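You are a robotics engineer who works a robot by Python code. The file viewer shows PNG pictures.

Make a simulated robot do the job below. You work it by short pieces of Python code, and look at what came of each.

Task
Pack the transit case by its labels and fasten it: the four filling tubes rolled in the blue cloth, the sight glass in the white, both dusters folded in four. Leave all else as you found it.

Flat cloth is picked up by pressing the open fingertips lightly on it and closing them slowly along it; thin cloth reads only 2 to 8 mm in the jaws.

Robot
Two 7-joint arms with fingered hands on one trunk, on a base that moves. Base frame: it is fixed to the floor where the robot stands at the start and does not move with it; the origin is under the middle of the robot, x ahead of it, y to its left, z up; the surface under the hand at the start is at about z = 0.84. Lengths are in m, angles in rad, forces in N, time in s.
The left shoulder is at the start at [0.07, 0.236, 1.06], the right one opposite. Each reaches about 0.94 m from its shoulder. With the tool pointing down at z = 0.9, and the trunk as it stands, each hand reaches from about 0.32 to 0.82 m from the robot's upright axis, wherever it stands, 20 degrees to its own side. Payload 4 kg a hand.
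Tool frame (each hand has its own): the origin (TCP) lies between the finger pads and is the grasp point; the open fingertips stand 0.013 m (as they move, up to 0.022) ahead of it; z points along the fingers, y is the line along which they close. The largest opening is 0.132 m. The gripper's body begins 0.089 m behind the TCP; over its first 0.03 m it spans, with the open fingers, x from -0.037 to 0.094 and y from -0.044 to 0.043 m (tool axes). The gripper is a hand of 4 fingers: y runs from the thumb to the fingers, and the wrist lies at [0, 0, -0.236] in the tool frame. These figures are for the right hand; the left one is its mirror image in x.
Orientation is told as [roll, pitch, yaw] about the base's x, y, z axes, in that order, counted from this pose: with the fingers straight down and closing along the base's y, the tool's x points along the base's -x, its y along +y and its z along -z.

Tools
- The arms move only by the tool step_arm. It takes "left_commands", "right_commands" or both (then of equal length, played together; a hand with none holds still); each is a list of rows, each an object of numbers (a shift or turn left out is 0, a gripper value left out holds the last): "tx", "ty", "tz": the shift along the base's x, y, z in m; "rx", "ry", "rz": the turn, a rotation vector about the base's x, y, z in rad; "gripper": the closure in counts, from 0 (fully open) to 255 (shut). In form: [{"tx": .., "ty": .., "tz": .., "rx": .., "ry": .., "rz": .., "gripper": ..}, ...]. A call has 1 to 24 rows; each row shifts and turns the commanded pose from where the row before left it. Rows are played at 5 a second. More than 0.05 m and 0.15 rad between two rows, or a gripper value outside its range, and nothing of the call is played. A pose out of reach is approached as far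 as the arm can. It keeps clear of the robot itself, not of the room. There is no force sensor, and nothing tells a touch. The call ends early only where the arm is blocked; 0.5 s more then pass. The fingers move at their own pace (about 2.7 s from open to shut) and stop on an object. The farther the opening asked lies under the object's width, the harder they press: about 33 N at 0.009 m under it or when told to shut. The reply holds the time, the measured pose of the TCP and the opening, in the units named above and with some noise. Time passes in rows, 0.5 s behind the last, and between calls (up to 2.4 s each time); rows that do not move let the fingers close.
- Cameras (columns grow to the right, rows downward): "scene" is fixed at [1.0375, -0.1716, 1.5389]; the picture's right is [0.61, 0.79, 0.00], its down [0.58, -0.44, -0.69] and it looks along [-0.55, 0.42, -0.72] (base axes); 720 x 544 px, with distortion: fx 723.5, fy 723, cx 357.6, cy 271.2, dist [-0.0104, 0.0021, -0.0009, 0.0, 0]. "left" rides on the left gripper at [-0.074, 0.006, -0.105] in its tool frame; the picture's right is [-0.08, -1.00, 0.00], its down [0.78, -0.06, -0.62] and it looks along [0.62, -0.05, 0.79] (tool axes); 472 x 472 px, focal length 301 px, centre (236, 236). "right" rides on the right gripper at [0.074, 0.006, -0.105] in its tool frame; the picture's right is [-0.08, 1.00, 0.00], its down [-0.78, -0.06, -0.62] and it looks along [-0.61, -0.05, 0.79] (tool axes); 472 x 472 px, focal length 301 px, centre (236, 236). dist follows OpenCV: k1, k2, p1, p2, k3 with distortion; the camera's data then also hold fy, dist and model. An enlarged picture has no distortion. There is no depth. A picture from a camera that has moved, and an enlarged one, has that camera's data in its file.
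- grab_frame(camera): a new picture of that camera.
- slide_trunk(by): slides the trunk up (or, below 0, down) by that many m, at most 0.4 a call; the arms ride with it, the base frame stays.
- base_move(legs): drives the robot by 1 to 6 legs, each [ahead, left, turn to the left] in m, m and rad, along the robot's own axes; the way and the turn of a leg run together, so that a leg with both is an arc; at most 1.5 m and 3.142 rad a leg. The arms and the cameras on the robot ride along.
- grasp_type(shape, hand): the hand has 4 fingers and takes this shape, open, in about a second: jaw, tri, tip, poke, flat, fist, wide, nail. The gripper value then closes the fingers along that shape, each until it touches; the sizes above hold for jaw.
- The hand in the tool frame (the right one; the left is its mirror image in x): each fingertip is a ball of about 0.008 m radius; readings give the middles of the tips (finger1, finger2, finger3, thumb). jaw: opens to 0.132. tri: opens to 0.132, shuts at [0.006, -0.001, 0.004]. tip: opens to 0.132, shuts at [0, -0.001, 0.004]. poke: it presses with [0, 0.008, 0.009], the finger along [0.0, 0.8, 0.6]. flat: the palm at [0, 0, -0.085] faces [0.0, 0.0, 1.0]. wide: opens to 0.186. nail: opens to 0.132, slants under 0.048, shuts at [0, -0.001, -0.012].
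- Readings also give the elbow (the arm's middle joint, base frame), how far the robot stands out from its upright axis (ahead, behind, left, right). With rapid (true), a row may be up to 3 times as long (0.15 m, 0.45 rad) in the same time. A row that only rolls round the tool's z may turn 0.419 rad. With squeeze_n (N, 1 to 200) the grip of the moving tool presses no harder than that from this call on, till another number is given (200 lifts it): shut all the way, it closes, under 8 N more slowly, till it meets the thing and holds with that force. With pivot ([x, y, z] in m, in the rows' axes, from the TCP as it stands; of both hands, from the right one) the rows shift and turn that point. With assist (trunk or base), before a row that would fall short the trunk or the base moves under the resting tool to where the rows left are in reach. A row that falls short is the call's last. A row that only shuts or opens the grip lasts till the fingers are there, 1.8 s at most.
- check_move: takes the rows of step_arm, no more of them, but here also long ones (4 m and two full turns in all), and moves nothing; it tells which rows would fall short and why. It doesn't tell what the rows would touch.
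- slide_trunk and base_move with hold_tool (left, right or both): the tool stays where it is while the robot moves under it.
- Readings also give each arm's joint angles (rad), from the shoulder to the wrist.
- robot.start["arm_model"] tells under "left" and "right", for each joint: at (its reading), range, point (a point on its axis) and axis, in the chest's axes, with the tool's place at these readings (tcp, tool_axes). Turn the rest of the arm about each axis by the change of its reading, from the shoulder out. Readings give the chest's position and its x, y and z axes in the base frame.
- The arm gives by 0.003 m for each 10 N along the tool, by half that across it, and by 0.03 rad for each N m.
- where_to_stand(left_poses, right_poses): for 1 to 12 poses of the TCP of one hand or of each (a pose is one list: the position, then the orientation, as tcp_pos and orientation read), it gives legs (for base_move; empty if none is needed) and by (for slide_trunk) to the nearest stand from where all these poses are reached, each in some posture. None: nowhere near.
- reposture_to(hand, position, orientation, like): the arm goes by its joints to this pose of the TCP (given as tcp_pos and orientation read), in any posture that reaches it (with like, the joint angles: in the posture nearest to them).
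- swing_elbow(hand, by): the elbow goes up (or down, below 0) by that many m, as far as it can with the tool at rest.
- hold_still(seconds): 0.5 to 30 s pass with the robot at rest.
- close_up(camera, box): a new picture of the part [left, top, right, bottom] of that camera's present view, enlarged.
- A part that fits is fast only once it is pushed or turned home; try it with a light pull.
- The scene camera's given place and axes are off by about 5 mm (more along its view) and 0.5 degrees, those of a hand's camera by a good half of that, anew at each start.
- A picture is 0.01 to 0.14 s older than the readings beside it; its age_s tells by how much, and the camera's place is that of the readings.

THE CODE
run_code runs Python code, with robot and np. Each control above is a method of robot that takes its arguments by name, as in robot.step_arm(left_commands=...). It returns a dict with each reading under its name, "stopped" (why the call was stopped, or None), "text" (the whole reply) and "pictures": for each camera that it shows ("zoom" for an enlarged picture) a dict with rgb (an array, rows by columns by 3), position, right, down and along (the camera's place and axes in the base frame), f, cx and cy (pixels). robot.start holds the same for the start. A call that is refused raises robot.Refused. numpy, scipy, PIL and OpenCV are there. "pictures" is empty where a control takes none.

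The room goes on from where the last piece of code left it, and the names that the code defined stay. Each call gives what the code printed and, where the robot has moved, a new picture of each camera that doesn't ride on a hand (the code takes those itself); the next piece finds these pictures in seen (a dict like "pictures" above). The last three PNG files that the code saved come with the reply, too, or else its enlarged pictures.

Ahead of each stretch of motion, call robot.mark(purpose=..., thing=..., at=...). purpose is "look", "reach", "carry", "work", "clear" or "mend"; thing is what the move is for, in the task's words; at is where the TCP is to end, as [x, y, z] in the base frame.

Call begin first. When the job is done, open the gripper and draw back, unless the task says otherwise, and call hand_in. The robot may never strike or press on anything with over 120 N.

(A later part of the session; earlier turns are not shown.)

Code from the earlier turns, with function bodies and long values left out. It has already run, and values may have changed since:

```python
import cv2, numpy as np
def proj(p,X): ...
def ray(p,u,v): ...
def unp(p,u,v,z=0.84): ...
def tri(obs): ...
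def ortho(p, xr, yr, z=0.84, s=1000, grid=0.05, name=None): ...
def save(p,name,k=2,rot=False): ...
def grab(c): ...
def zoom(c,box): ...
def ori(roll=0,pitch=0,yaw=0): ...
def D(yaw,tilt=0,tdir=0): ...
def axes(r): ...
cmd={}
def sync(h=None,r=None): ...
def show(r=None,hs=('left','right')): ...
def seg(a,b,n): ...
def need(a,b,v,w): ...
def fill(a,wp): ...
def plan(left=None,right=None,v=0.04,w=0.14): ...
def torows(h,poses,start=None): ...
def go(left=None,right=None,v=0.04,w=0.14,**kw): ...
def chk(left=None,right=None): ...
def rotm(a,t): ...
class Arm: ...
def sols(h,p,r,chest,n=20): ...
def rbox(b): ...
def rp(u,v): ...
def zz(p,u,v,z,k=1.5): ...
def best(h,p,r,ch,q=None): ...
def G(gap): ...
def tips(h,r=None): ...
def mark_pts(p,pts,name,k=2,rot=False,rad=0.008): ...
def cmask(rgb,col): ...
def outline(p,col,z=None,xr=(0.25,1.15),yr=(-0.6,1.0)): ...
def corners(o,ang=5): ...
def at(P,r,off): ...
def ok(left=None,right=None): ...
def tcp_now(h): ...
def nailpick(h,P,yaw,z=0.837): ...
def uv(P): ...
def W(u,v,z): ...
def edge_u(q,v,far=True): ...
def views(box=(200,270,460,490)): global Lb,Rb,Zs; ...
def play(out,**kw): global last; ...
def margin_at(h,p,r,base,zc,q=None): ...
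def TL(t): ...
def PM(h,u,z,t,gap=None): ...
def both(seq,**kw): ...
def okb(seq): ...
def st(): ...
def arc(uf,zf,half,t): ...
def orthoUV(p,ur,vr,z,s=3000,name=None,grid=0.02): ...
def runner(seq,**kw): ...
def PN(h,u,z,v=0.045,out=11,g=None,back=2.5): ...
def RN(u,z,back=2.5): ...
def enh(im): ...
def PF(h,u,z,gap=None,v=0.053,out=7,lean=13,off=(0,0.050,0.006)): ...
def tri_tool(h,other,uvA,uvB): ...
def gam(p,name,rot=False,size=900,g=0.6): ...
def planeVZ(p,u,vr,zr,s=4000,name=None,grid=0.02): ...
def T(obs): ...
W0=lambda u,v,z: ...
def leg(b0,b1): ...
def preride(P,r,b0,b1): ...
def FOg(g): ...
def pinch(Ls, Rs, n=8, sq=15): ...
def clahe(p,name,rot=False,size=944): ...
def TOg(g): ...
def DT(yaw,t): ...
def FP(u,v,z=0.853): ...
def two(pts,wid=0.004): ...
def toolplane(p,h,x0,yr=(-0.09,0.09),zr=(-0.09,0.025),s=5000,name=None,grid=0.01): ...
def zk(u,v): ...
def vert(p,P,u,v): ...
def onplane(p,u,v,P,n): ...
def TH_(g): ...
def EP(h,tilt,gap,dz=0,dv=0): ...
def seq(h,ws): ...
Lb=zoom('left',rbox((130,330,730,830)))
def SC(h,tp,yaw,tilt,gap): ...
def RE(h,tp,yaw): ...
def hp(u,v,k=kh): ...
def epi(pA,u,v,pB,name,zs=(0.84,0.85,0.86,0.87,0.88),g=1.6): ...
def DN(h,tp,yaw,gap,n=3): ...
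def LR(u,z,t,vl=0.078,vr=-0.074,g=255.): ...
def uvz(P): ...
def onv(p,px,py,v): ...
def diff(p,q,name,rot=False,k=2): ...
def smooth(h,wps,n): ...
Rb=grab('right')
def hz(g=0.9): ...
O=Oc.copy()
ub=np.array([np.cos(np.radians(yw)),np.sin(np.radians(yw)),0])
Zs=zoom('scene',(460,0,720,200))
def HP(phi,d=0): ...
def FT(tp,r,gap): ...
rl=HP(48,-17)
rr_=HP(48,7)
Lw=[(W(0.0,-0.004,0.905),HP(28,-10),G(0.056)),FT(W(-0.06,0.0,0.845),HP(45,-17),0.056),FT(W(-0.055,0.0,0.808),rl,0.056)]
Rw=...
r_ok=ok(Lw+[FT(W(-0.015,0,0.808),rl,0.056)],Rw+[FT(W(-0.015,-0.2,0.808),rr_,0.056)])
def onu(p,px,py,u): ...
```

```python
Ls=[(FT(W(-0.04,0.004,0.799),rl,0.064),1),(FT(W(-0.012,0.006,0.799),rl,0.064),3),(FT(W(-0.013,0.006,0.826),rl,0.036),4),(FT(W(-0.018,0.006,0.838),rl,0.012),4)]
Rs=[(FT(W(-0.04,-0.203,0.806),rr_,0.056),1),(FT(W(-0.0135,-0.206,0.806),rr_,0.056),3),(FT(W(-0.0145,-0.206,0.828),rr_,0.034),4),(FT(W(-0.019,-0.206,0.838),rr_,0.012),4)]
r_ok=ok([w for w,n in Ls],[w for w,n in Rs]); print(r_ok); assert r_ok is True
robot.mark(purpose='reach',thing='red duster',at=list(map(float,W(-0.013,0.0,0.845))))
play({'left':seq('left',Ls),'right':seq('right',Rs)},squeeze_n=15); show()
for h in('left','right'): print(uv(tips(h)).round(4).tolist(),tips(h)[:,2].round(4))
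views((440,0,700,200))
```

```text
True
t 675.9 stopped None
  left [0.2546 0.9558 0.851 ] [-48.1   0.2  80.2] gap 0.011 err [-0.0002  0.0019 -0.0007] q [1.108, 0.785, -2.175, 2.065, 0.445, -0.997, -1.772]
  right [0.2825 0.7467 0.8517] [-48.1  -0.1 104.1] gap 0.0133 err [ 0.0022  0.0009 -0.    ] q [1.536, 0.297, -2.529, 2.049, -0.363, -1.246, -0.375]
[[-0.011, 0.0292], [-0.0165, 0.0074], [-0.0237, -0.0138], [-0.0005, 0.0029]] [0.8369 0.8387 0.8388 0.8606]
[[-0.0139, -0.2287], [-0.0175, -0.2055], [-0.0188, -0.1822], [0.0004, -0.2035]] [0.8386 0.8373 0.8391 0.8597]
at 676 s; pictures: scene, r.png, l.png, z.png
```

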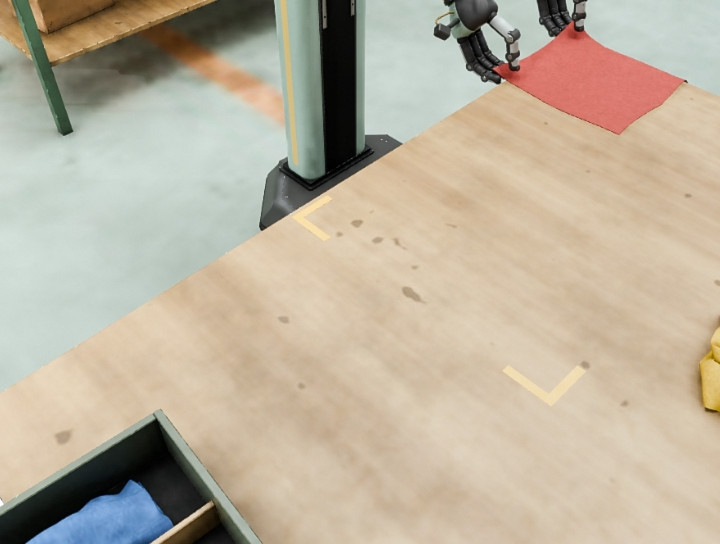

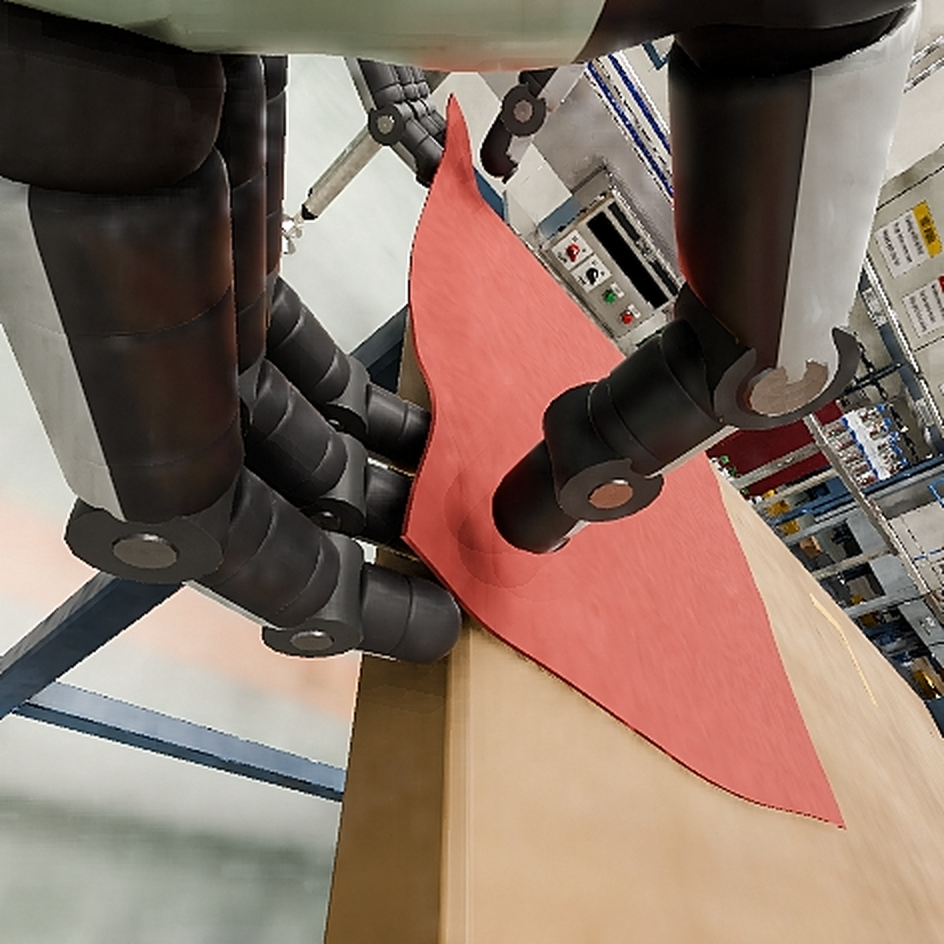

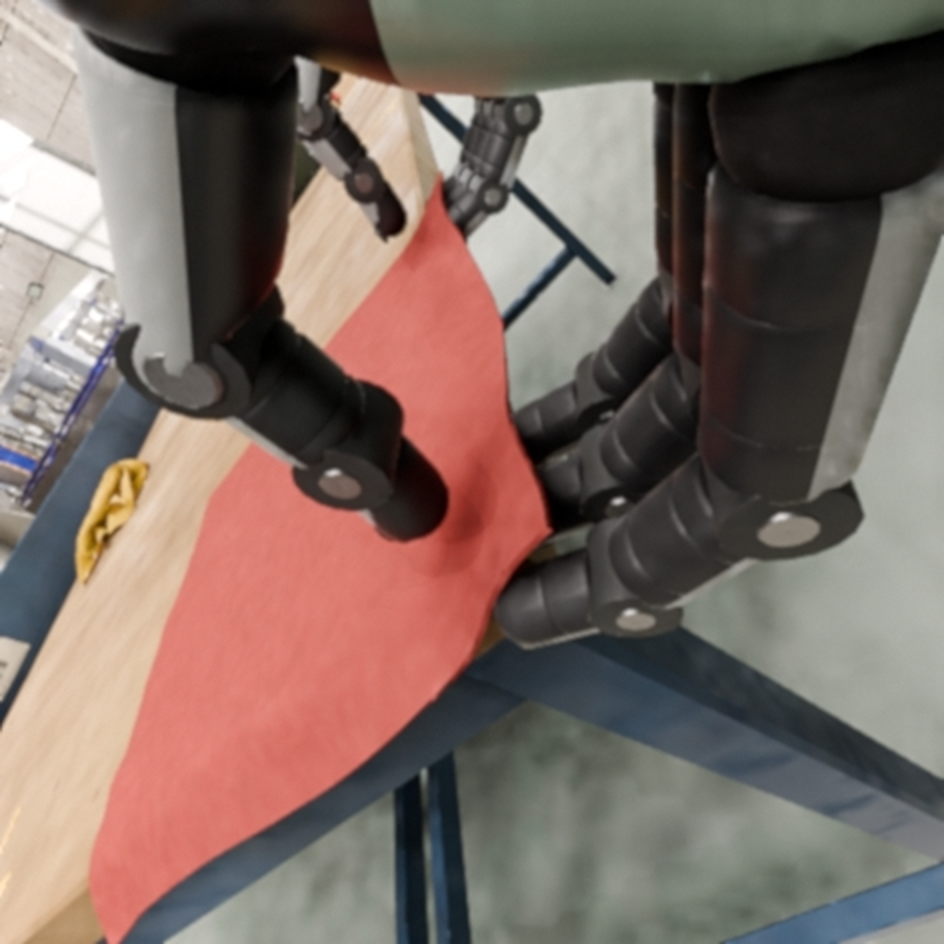

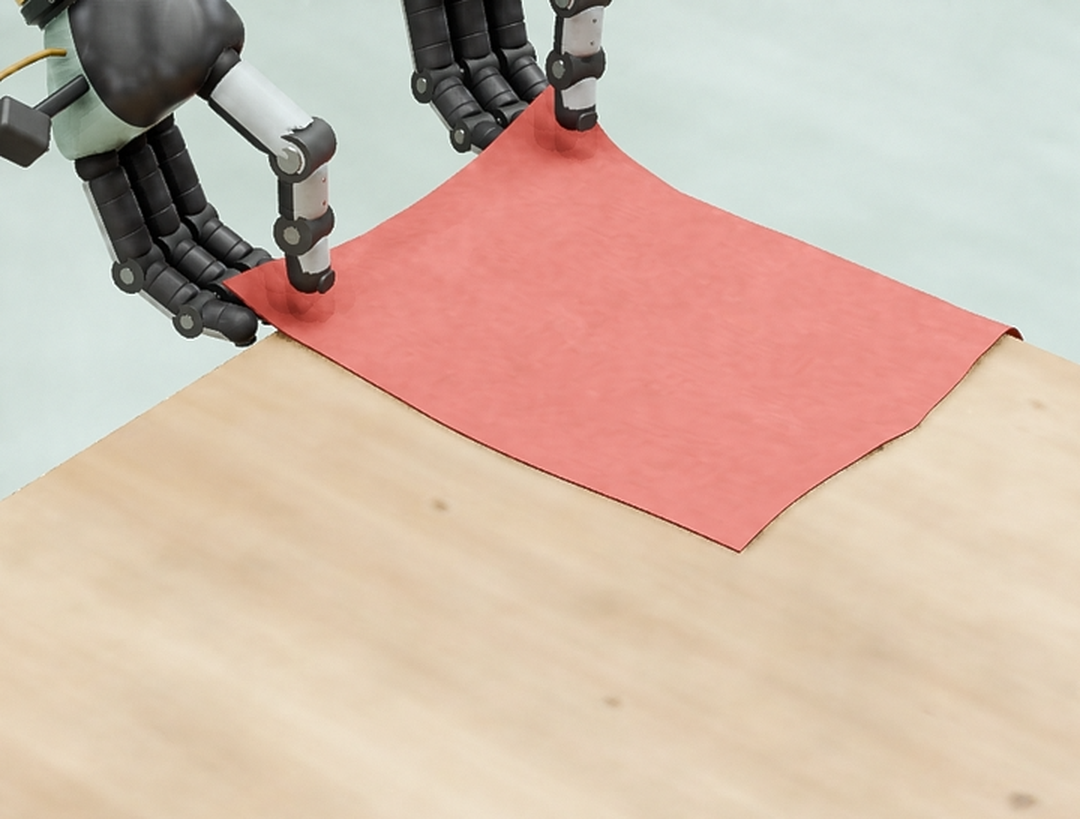

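```python
pl=FT(W(-0.0215,0.006,0.839),rl,0.002); pr=FT(W(-0.0235,-0.206,0.839),rr_,0.002)
robot.mark(purpose='reach',thing='red duster',at=list(map(float,pl[0])))
pinch((pl[0],pl[1]),(pr[0],pr[1]),n=3,sq=12); show()
PLp,PRp=[np.r_[uv(tips(h)[[1,3]].mean(0)),tips(h)[[1,3]].mean(0)[2]] for h in('left','right')]; print(PLp.round(4),PRp.round(4))
views((440,0,700,200))
cR=T([(Rb,*rp(405,535))]*1+[(Zs,224/1.5,282/1.5)]) if False else None
```

```text
t 677.6 stopped None
  left [0.2474 0.9557 0.8497] [-48.1   0.2  80.2] gap 0.0002 err [-0.0007  0.0016  0.0007] q [1.1, 0.78, -2.196, 2.07, 0.496, -1.002, -1.805]
  right [0.2734 0.7438 0.8501] [-48.1  -0.1 104.1] gap 0.0001 err [ 0.0008 -0.0007  0.0011] q [1.527, 0.291, -2.541, 2.061, -0.354, -1.269, -0.372]
[-0.0141  0.0053  0.8459] [-0.0156 -0.2065  0.8466]
at 678 s; pictures: scene, r.png, l.png, z.png
```

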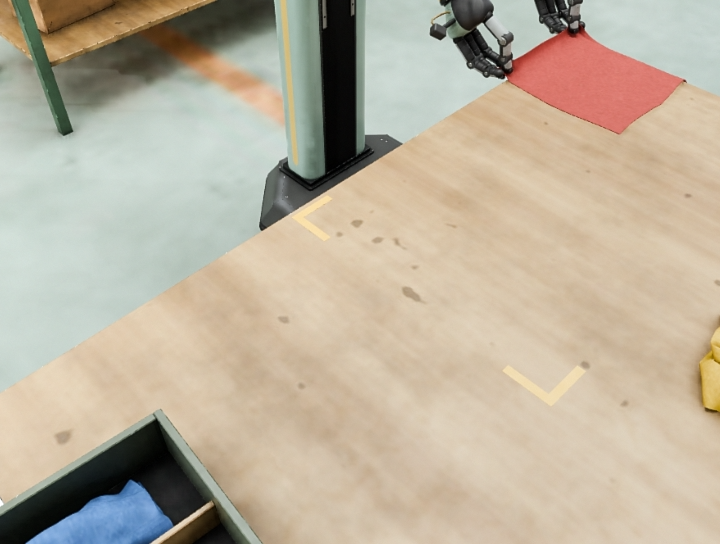

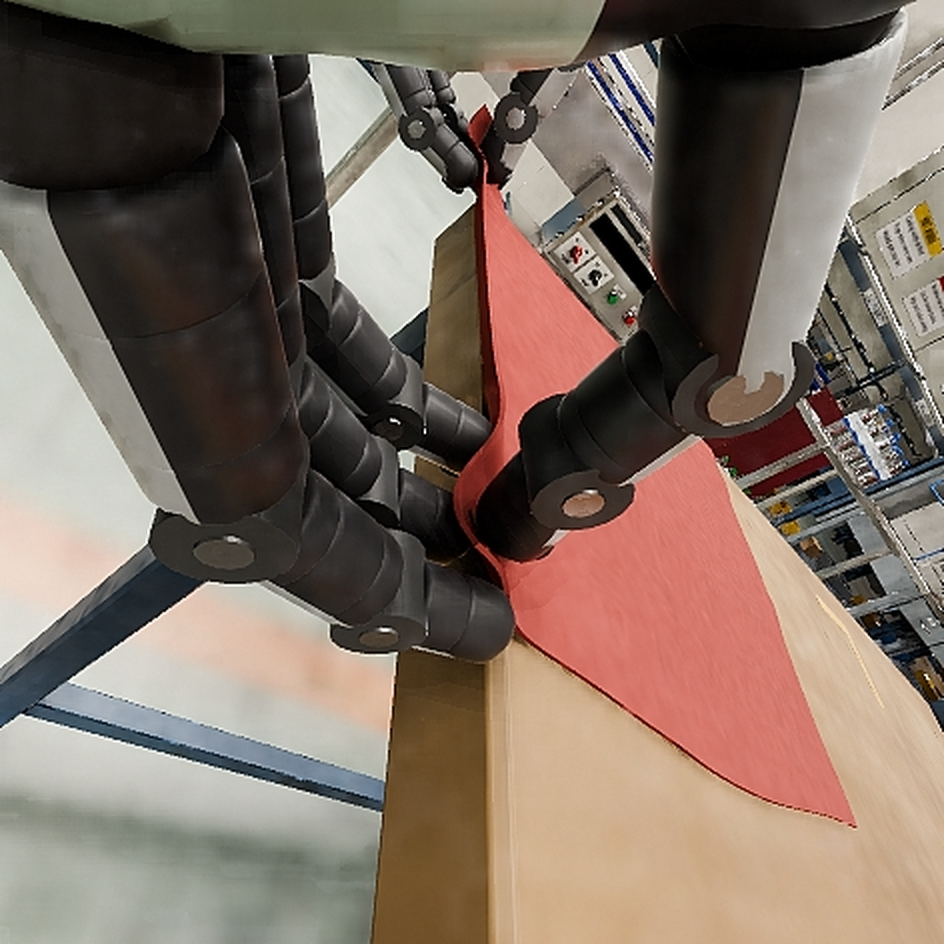

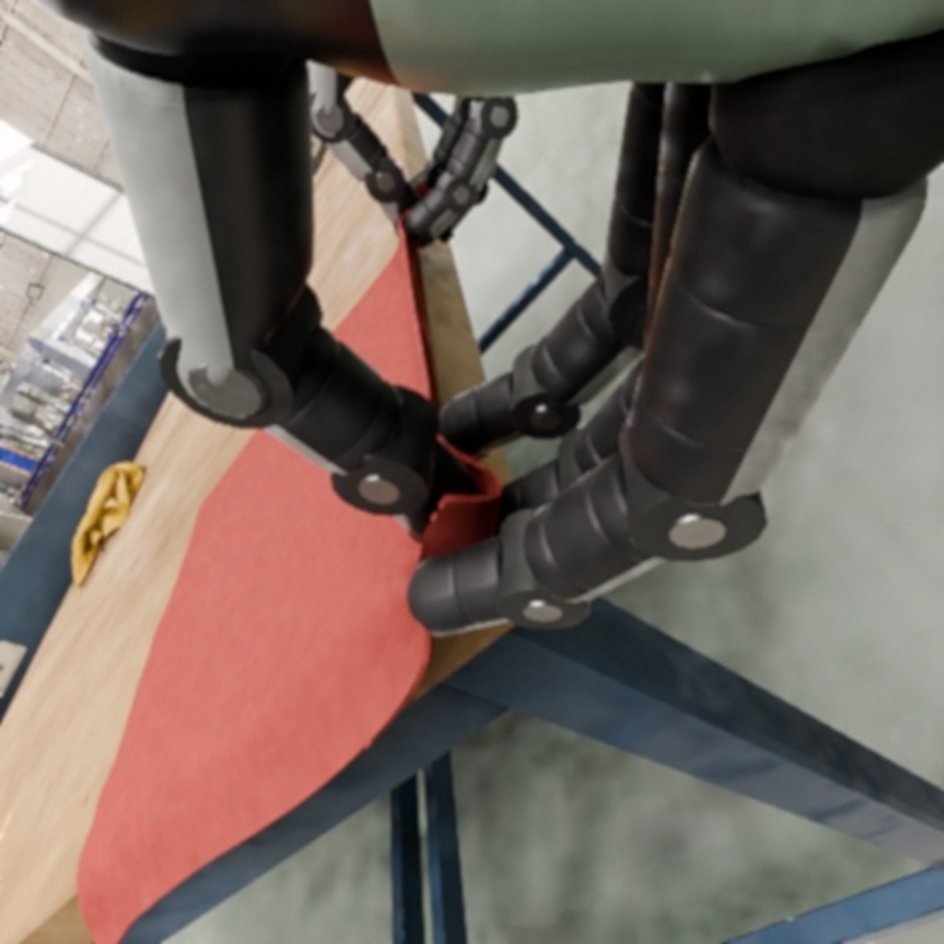

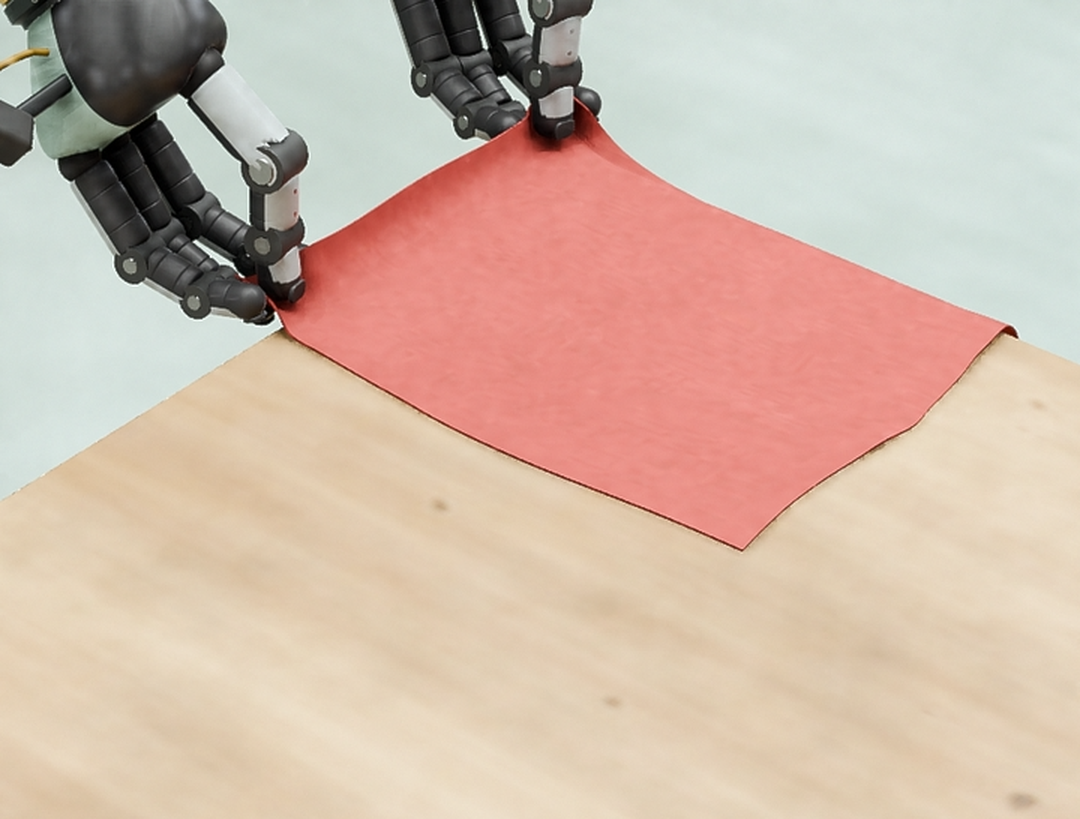

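```python
def PP(p,r,g=255.): return (at(np.array(p),r,[0,0,0.004]),r,g)
vL,vR=0.003,-0.2045
Lw=[PP(W(-0.006,vL,0.875),HP(42,-14)),PP(W(0.028,vL,0.915),HP(20,-6))]
Rw=[PP(W(-0.006,vR,0.875),HP(42,6)),PP(W(0.028,vR,0.915),HP(20,3))]
r_ok=ok(Lw,Rw); print(r_ok); assert r_ok is True
robot.mark(purpose='work',thing='red duster',at=list(map(float,W(0.208,vL,0.868))))
play({'left':smooth('left',Lw,7),'right':smooth('right',Rw,7)}); show()
Zs=zoom('scene',(440,0,700,200)); save(Zs,'z.png',k=1.5)
```

```text
True
t 680.2 stopped None
  left [0.293  0.9589 0.918 ] [-19.9   0.3  91.3] gap 0.0002 err [-0.0009  0.0012 -0.0008] q [1.246, 0.576, -1.515, 1.887, -1.381, -0.62, -0.445]
  right [0.3207 0.7514 0.9197] [-20.2   0.2 100. ] gap 0.0001 err [ 0.0008 -0.0002  0.0009] q [1.55, 0.482, -1.909, 1.899, -1.162, -0.475, -0.246]
at 680 s; pictures: scene, z.png
```

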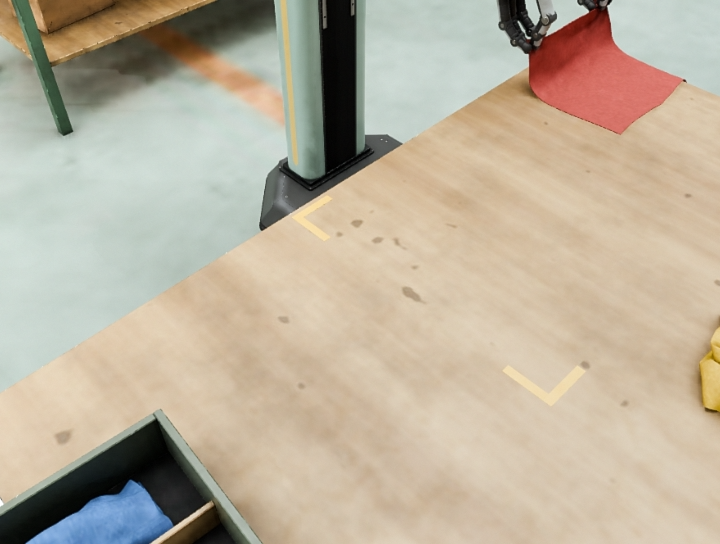

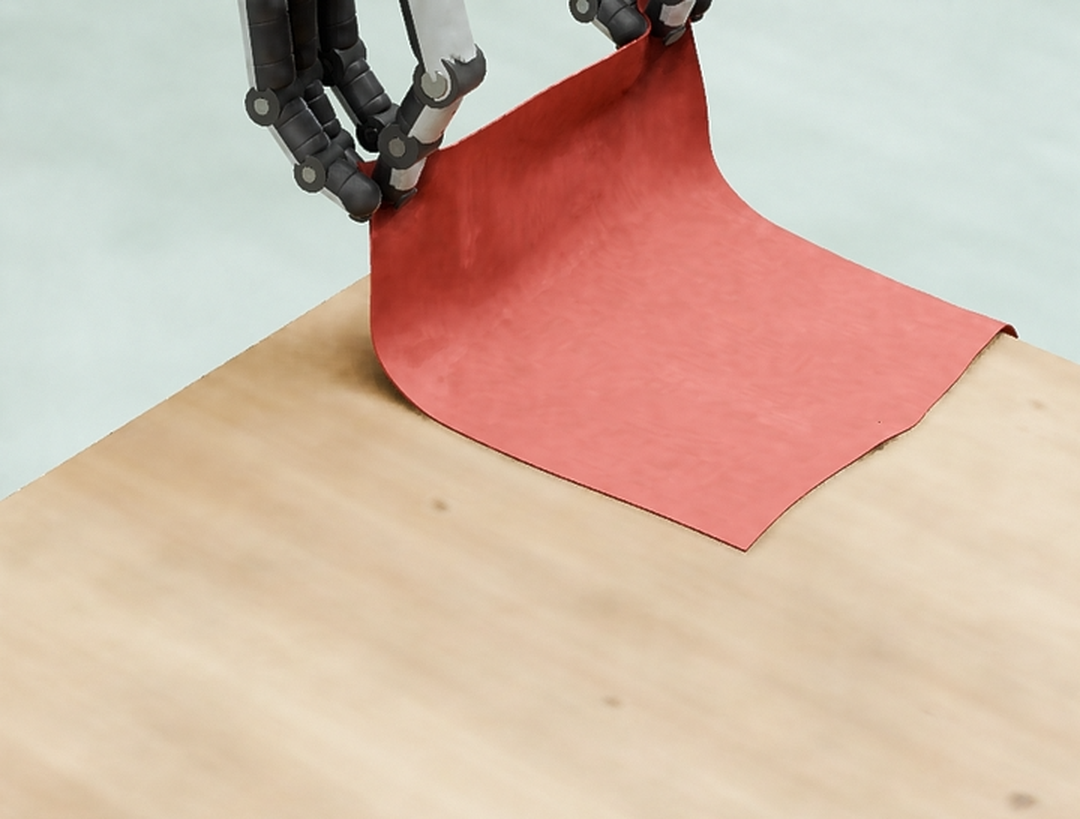

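```python
robot.mark(purpose='work',thing='red duster',at=list(map(float,W(0.208,vL,0.868))))
last=robot.base_move(legs=[[0.128,0.0,0.0]]); sync('left'); sync('right'); cmd['left'][2]=cmd['right'][2]=255.
show(); print(uv(np.array(last['robot x, y, heading'])),last['robot x, y, heading'],uv(cmd['left'][0]),uv(cmd['right'][0]))
views((460,0,720,200))
orthoUV(Zs,(0.0,0.30),(-0.30,0.08),0.84,2400,'o.png')
```

```text
t 682.1 stopped None
  left [0.4198 0.9725 0.9184] [-20.    0.1  91. ] gap 0.0002 err [0. 0. 0.] q [1.246, 0.576, -1.515, 1.885, -1.379, -0.62, -0.447]
  right [0.4474 0.7647 0.9191] [-20.1   0.1  99.8] gap 0.0001 err [0. 0. 0.] q [1.55, 0.482, -1.909, 1.897, -1.162, -0.473, -0.25]
[-0.3807 -0.1061] [-0.0965, 0.7982, 0.126] [0.1534 0.0021] [ 0.1547 -0.2075]
at 682 s; pictures: scene, l.png, z.png, o.png
```

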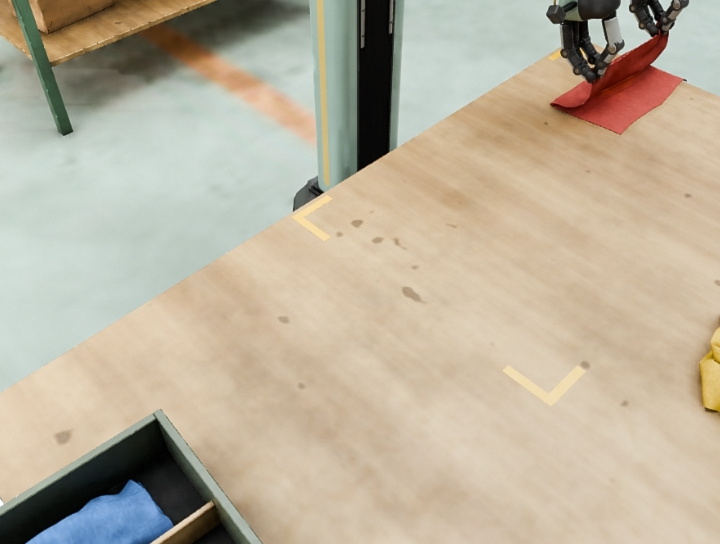

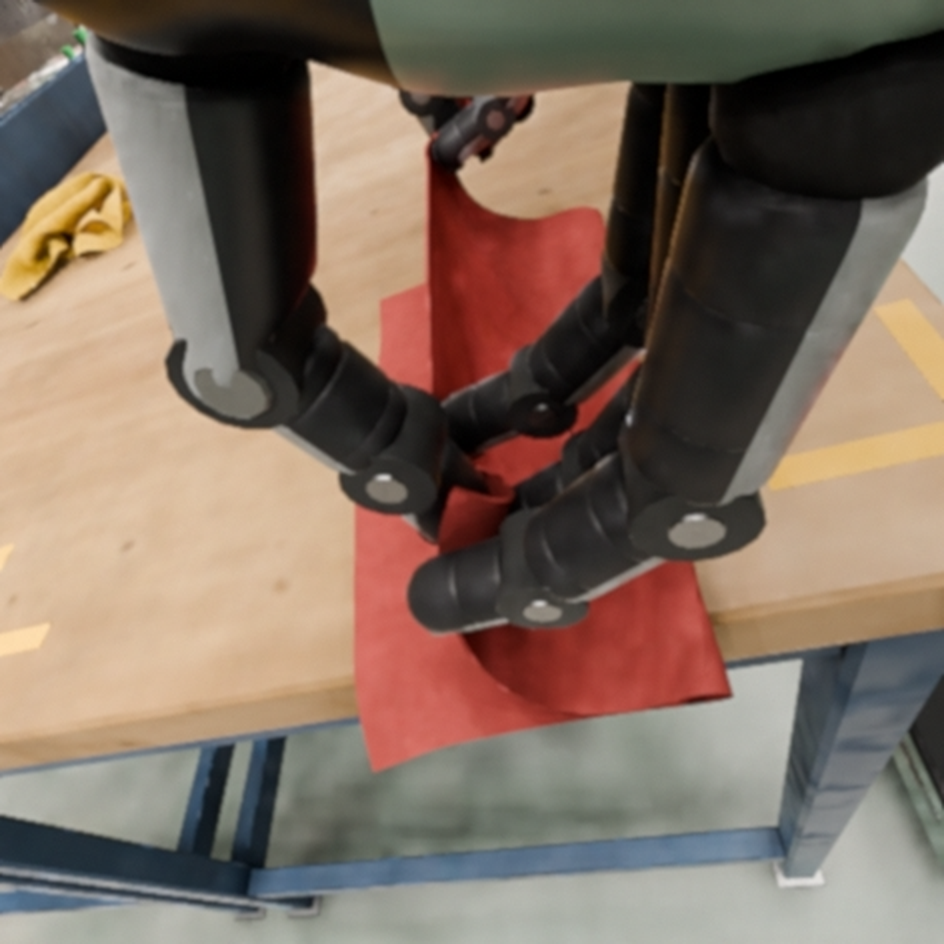

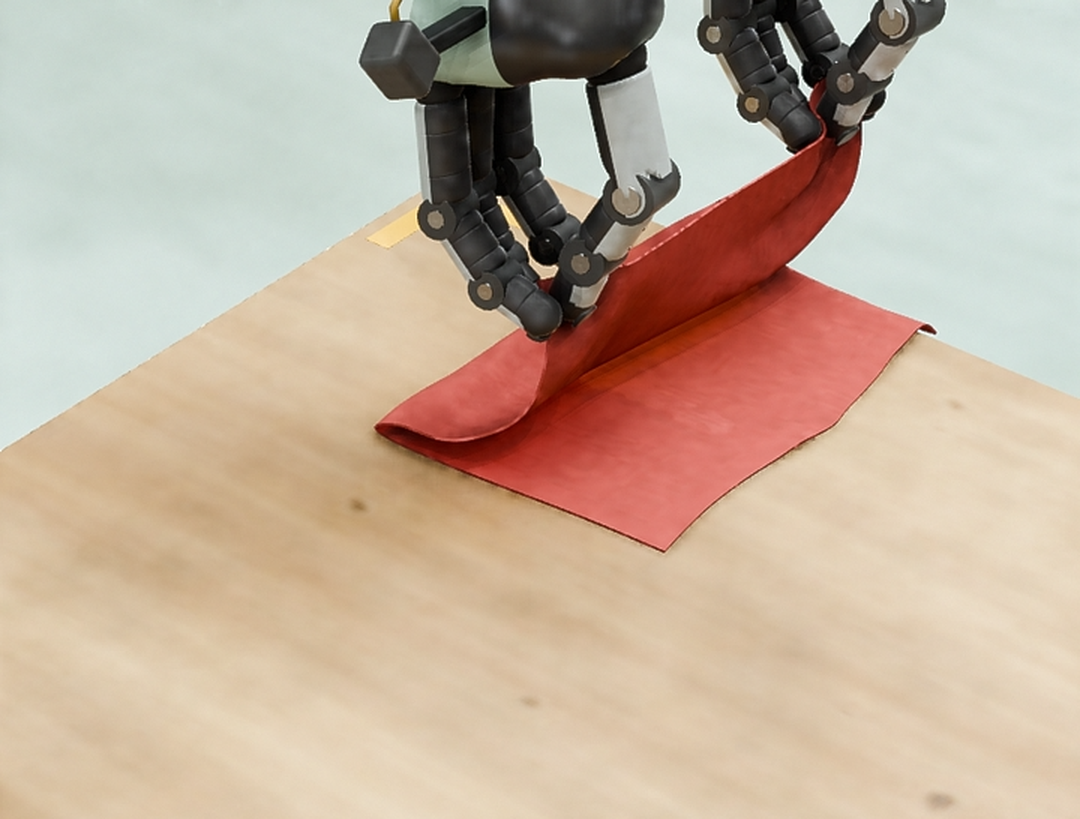

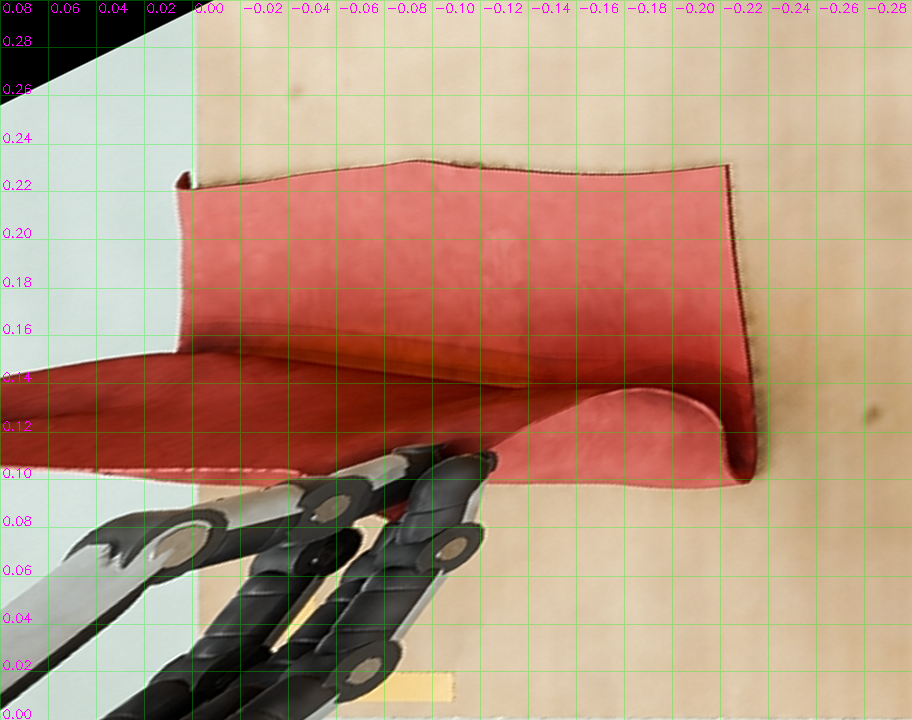

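```python
Lw=[PP(W(0.18,vL+0.001,0.897),HP(2,-2)),PP(W(0.199,vL+0.002,0.862),HP(-17,0))]
Rw=[PP(W(0.185,vR,0.897),HP(2,1)),PP(W(0.207,vR+0.001,0.862),HP(-17,0))]
r_ok=ok(Lw,Rw); print(r_ok); assert r_ok is True
play({'left':smooth('left',Lw,7),'right':smooth('right',Rw,7)}); show()
views((500,0,720,166))
orthoUV(Zs,(0.0,0.30),(-0.30,0.08),0.842,2400,'o.png'); save(Rb,'r.png',rot=True)
```

```text
True
Traceback (most recent call last):
  File "code263", line 4, in <module>
    play({'left':smooth('left',Lw,7),'right':smooth('right',Rw,7)}); show()
    ~~~~^^^^^^^^^^^^^^^^^^^^^^^^^^^^^^^^^^^^^^^^^^^^^^^^^^^^^^^^^^^
  File "code43", line 9, in play
    r=robot.step_arm(**args,**kw); last=r
Refused: row 4 steps farther than a row can; nothing moved
at 682 s; pictures: scene
```

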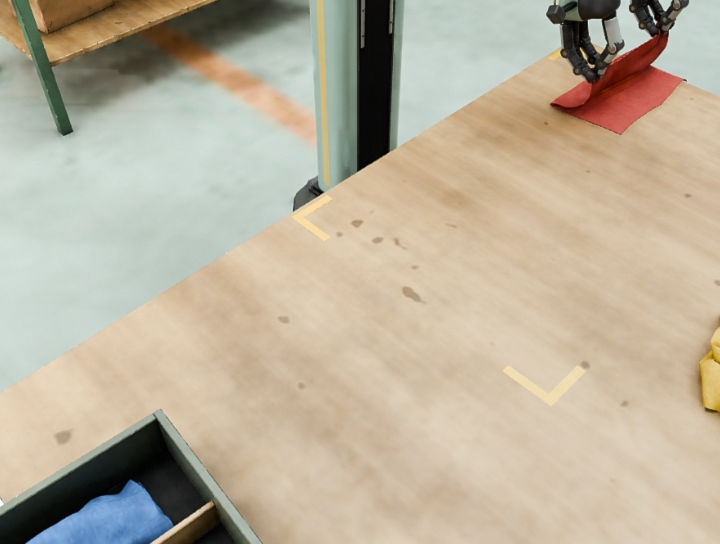

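```python
play({'left':smooth('left',Lw,9),'right':smooth('right',Rw,9)}); show()
views((500,0,720,166))
orthoUV(Zs,(0.0,0.30),(-0.30,0.08),0.842,2400,'o.png'); save(Rb,'r.png',rot=True)
```

```text
t 684.4 stopped None
  left [0.4687 0.9798 0.8658] [16.8  0.1 97.4] gap 0.0002 err [ 0.0029 -0.0015 -0.    ] q [1.459, 0.01, -2.124, 0.7, -1.339, 0.536, -0.862]
  right [0.5002 0.7768 0.8671] [17.1 -0.1 97.4] gap 0.0001 err [0.0003 0.0014 0.0013] q [1.468, -0.094, -2.288, 0.6, -1.281, 0.707, -0.848]
at 684 s; pictures: scene, z.png, o.png, r.png
```

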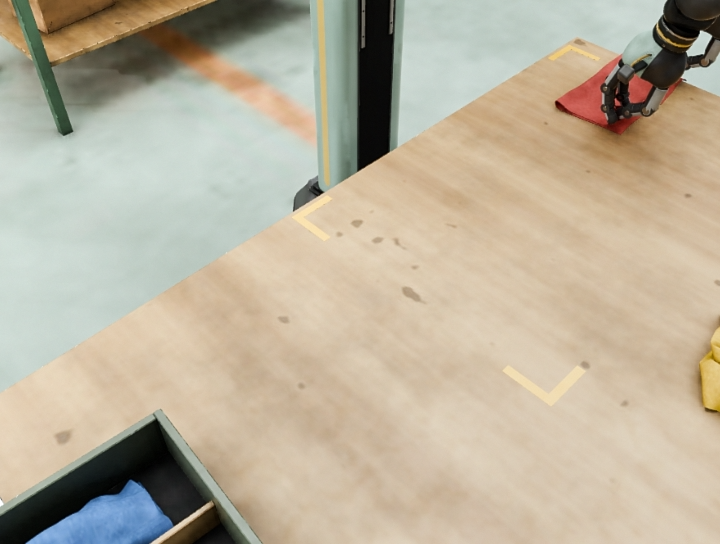

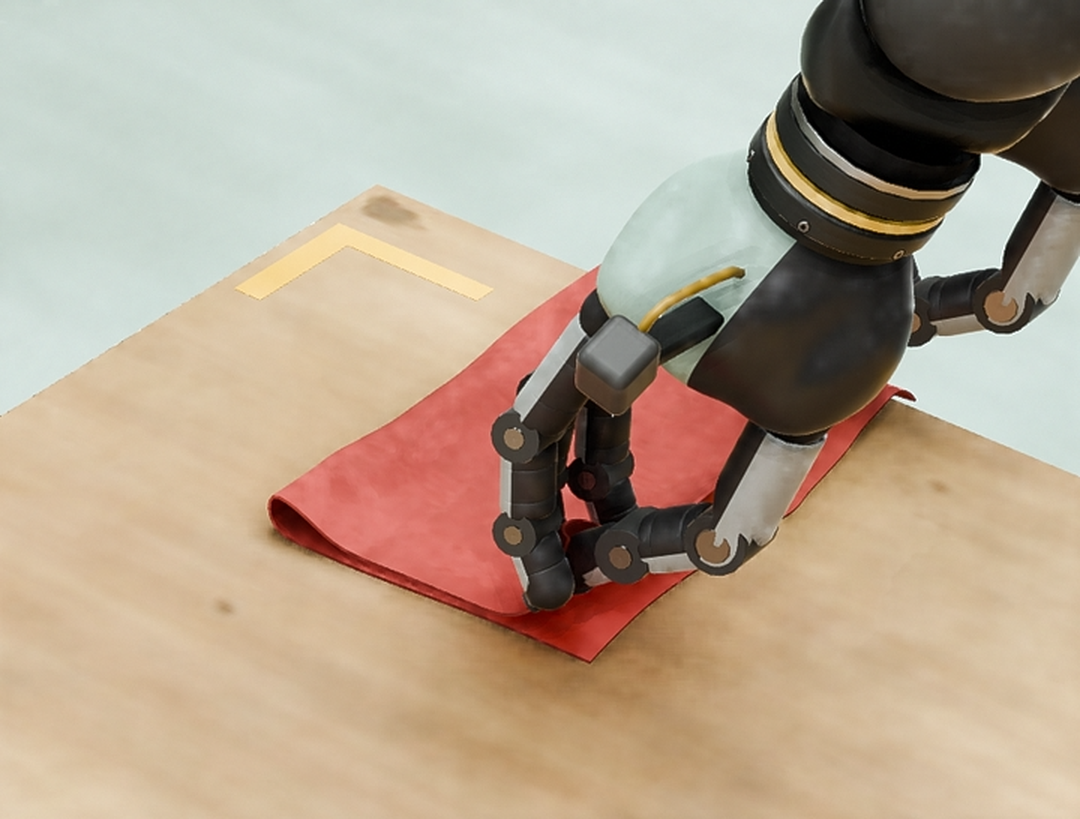

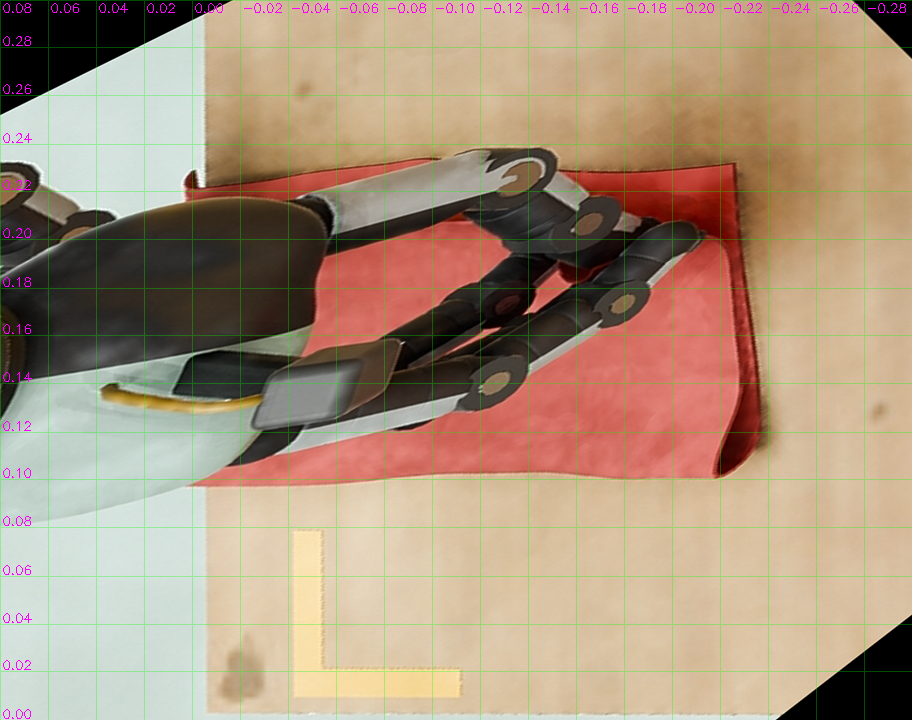

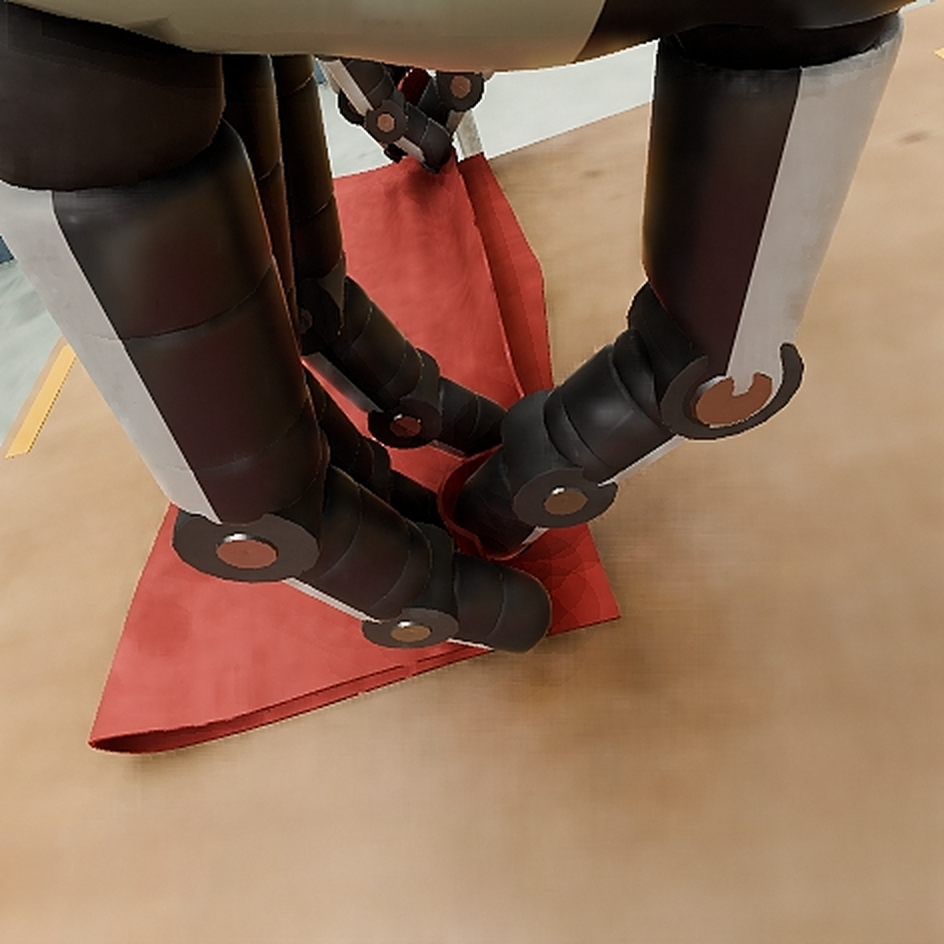

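```python
fl=tips('left')[1]; fr=tips('right')[1]; print(uvz(fl),uvz(fr))
Ls=[(FT(W(0.196,0.005,0.865),HP(-10),0.03),5),(FT(W(0.203,0.005,0.866),HP(-6),0.04),3),(FT(W(0.2,0.008,0.90),HP(0),0.045),3)]
Rs=[(FT(W(0.204,-0.2035,0.865),HP(-10),0.03),5),(FT(W(0.211,-0.2035,0.866),HP(-6),0.04),3),(FT(W(0.2,-0.21,0.90),HP(0),0.045),3)]
r_ok=ok([w for w,n in Ls],[w for w,n in Rs]); print(r_ok); assert r_ok is True
robot.mark(purpose='clear',thing='red duster',at=list(map(float,Ls[-1][0][0])))
play({'left':seq('left',Ls),'right':seq('right',Rs)}); show()
views((500,0,720,166))
```

```text
[0.1891 0.0028 0.8617] [ 0.1968 -0.2023  0.862 ]
True
t 687.1 stopped None
  left [0.496  0.9878 0.9054] [ 0.2  0.2 97.2] gap 0.043 err [ 0.0004 -0.0002  0.0004] q [1.576, 0.267, -1.976, 1.216, -1.192, 0.141, -0.59]
  right [0.5202 0.7747 0.905 ] [ 0.  -0.1 97.4] gap 0.0425 err [-0.0027  0.0029  0.    ] q [1.595, 0.23, -2.007, 1.22, -1.166, 0.162, -0.559]
at 687 s; pictures: scene, r.png, l.png, z.png
```

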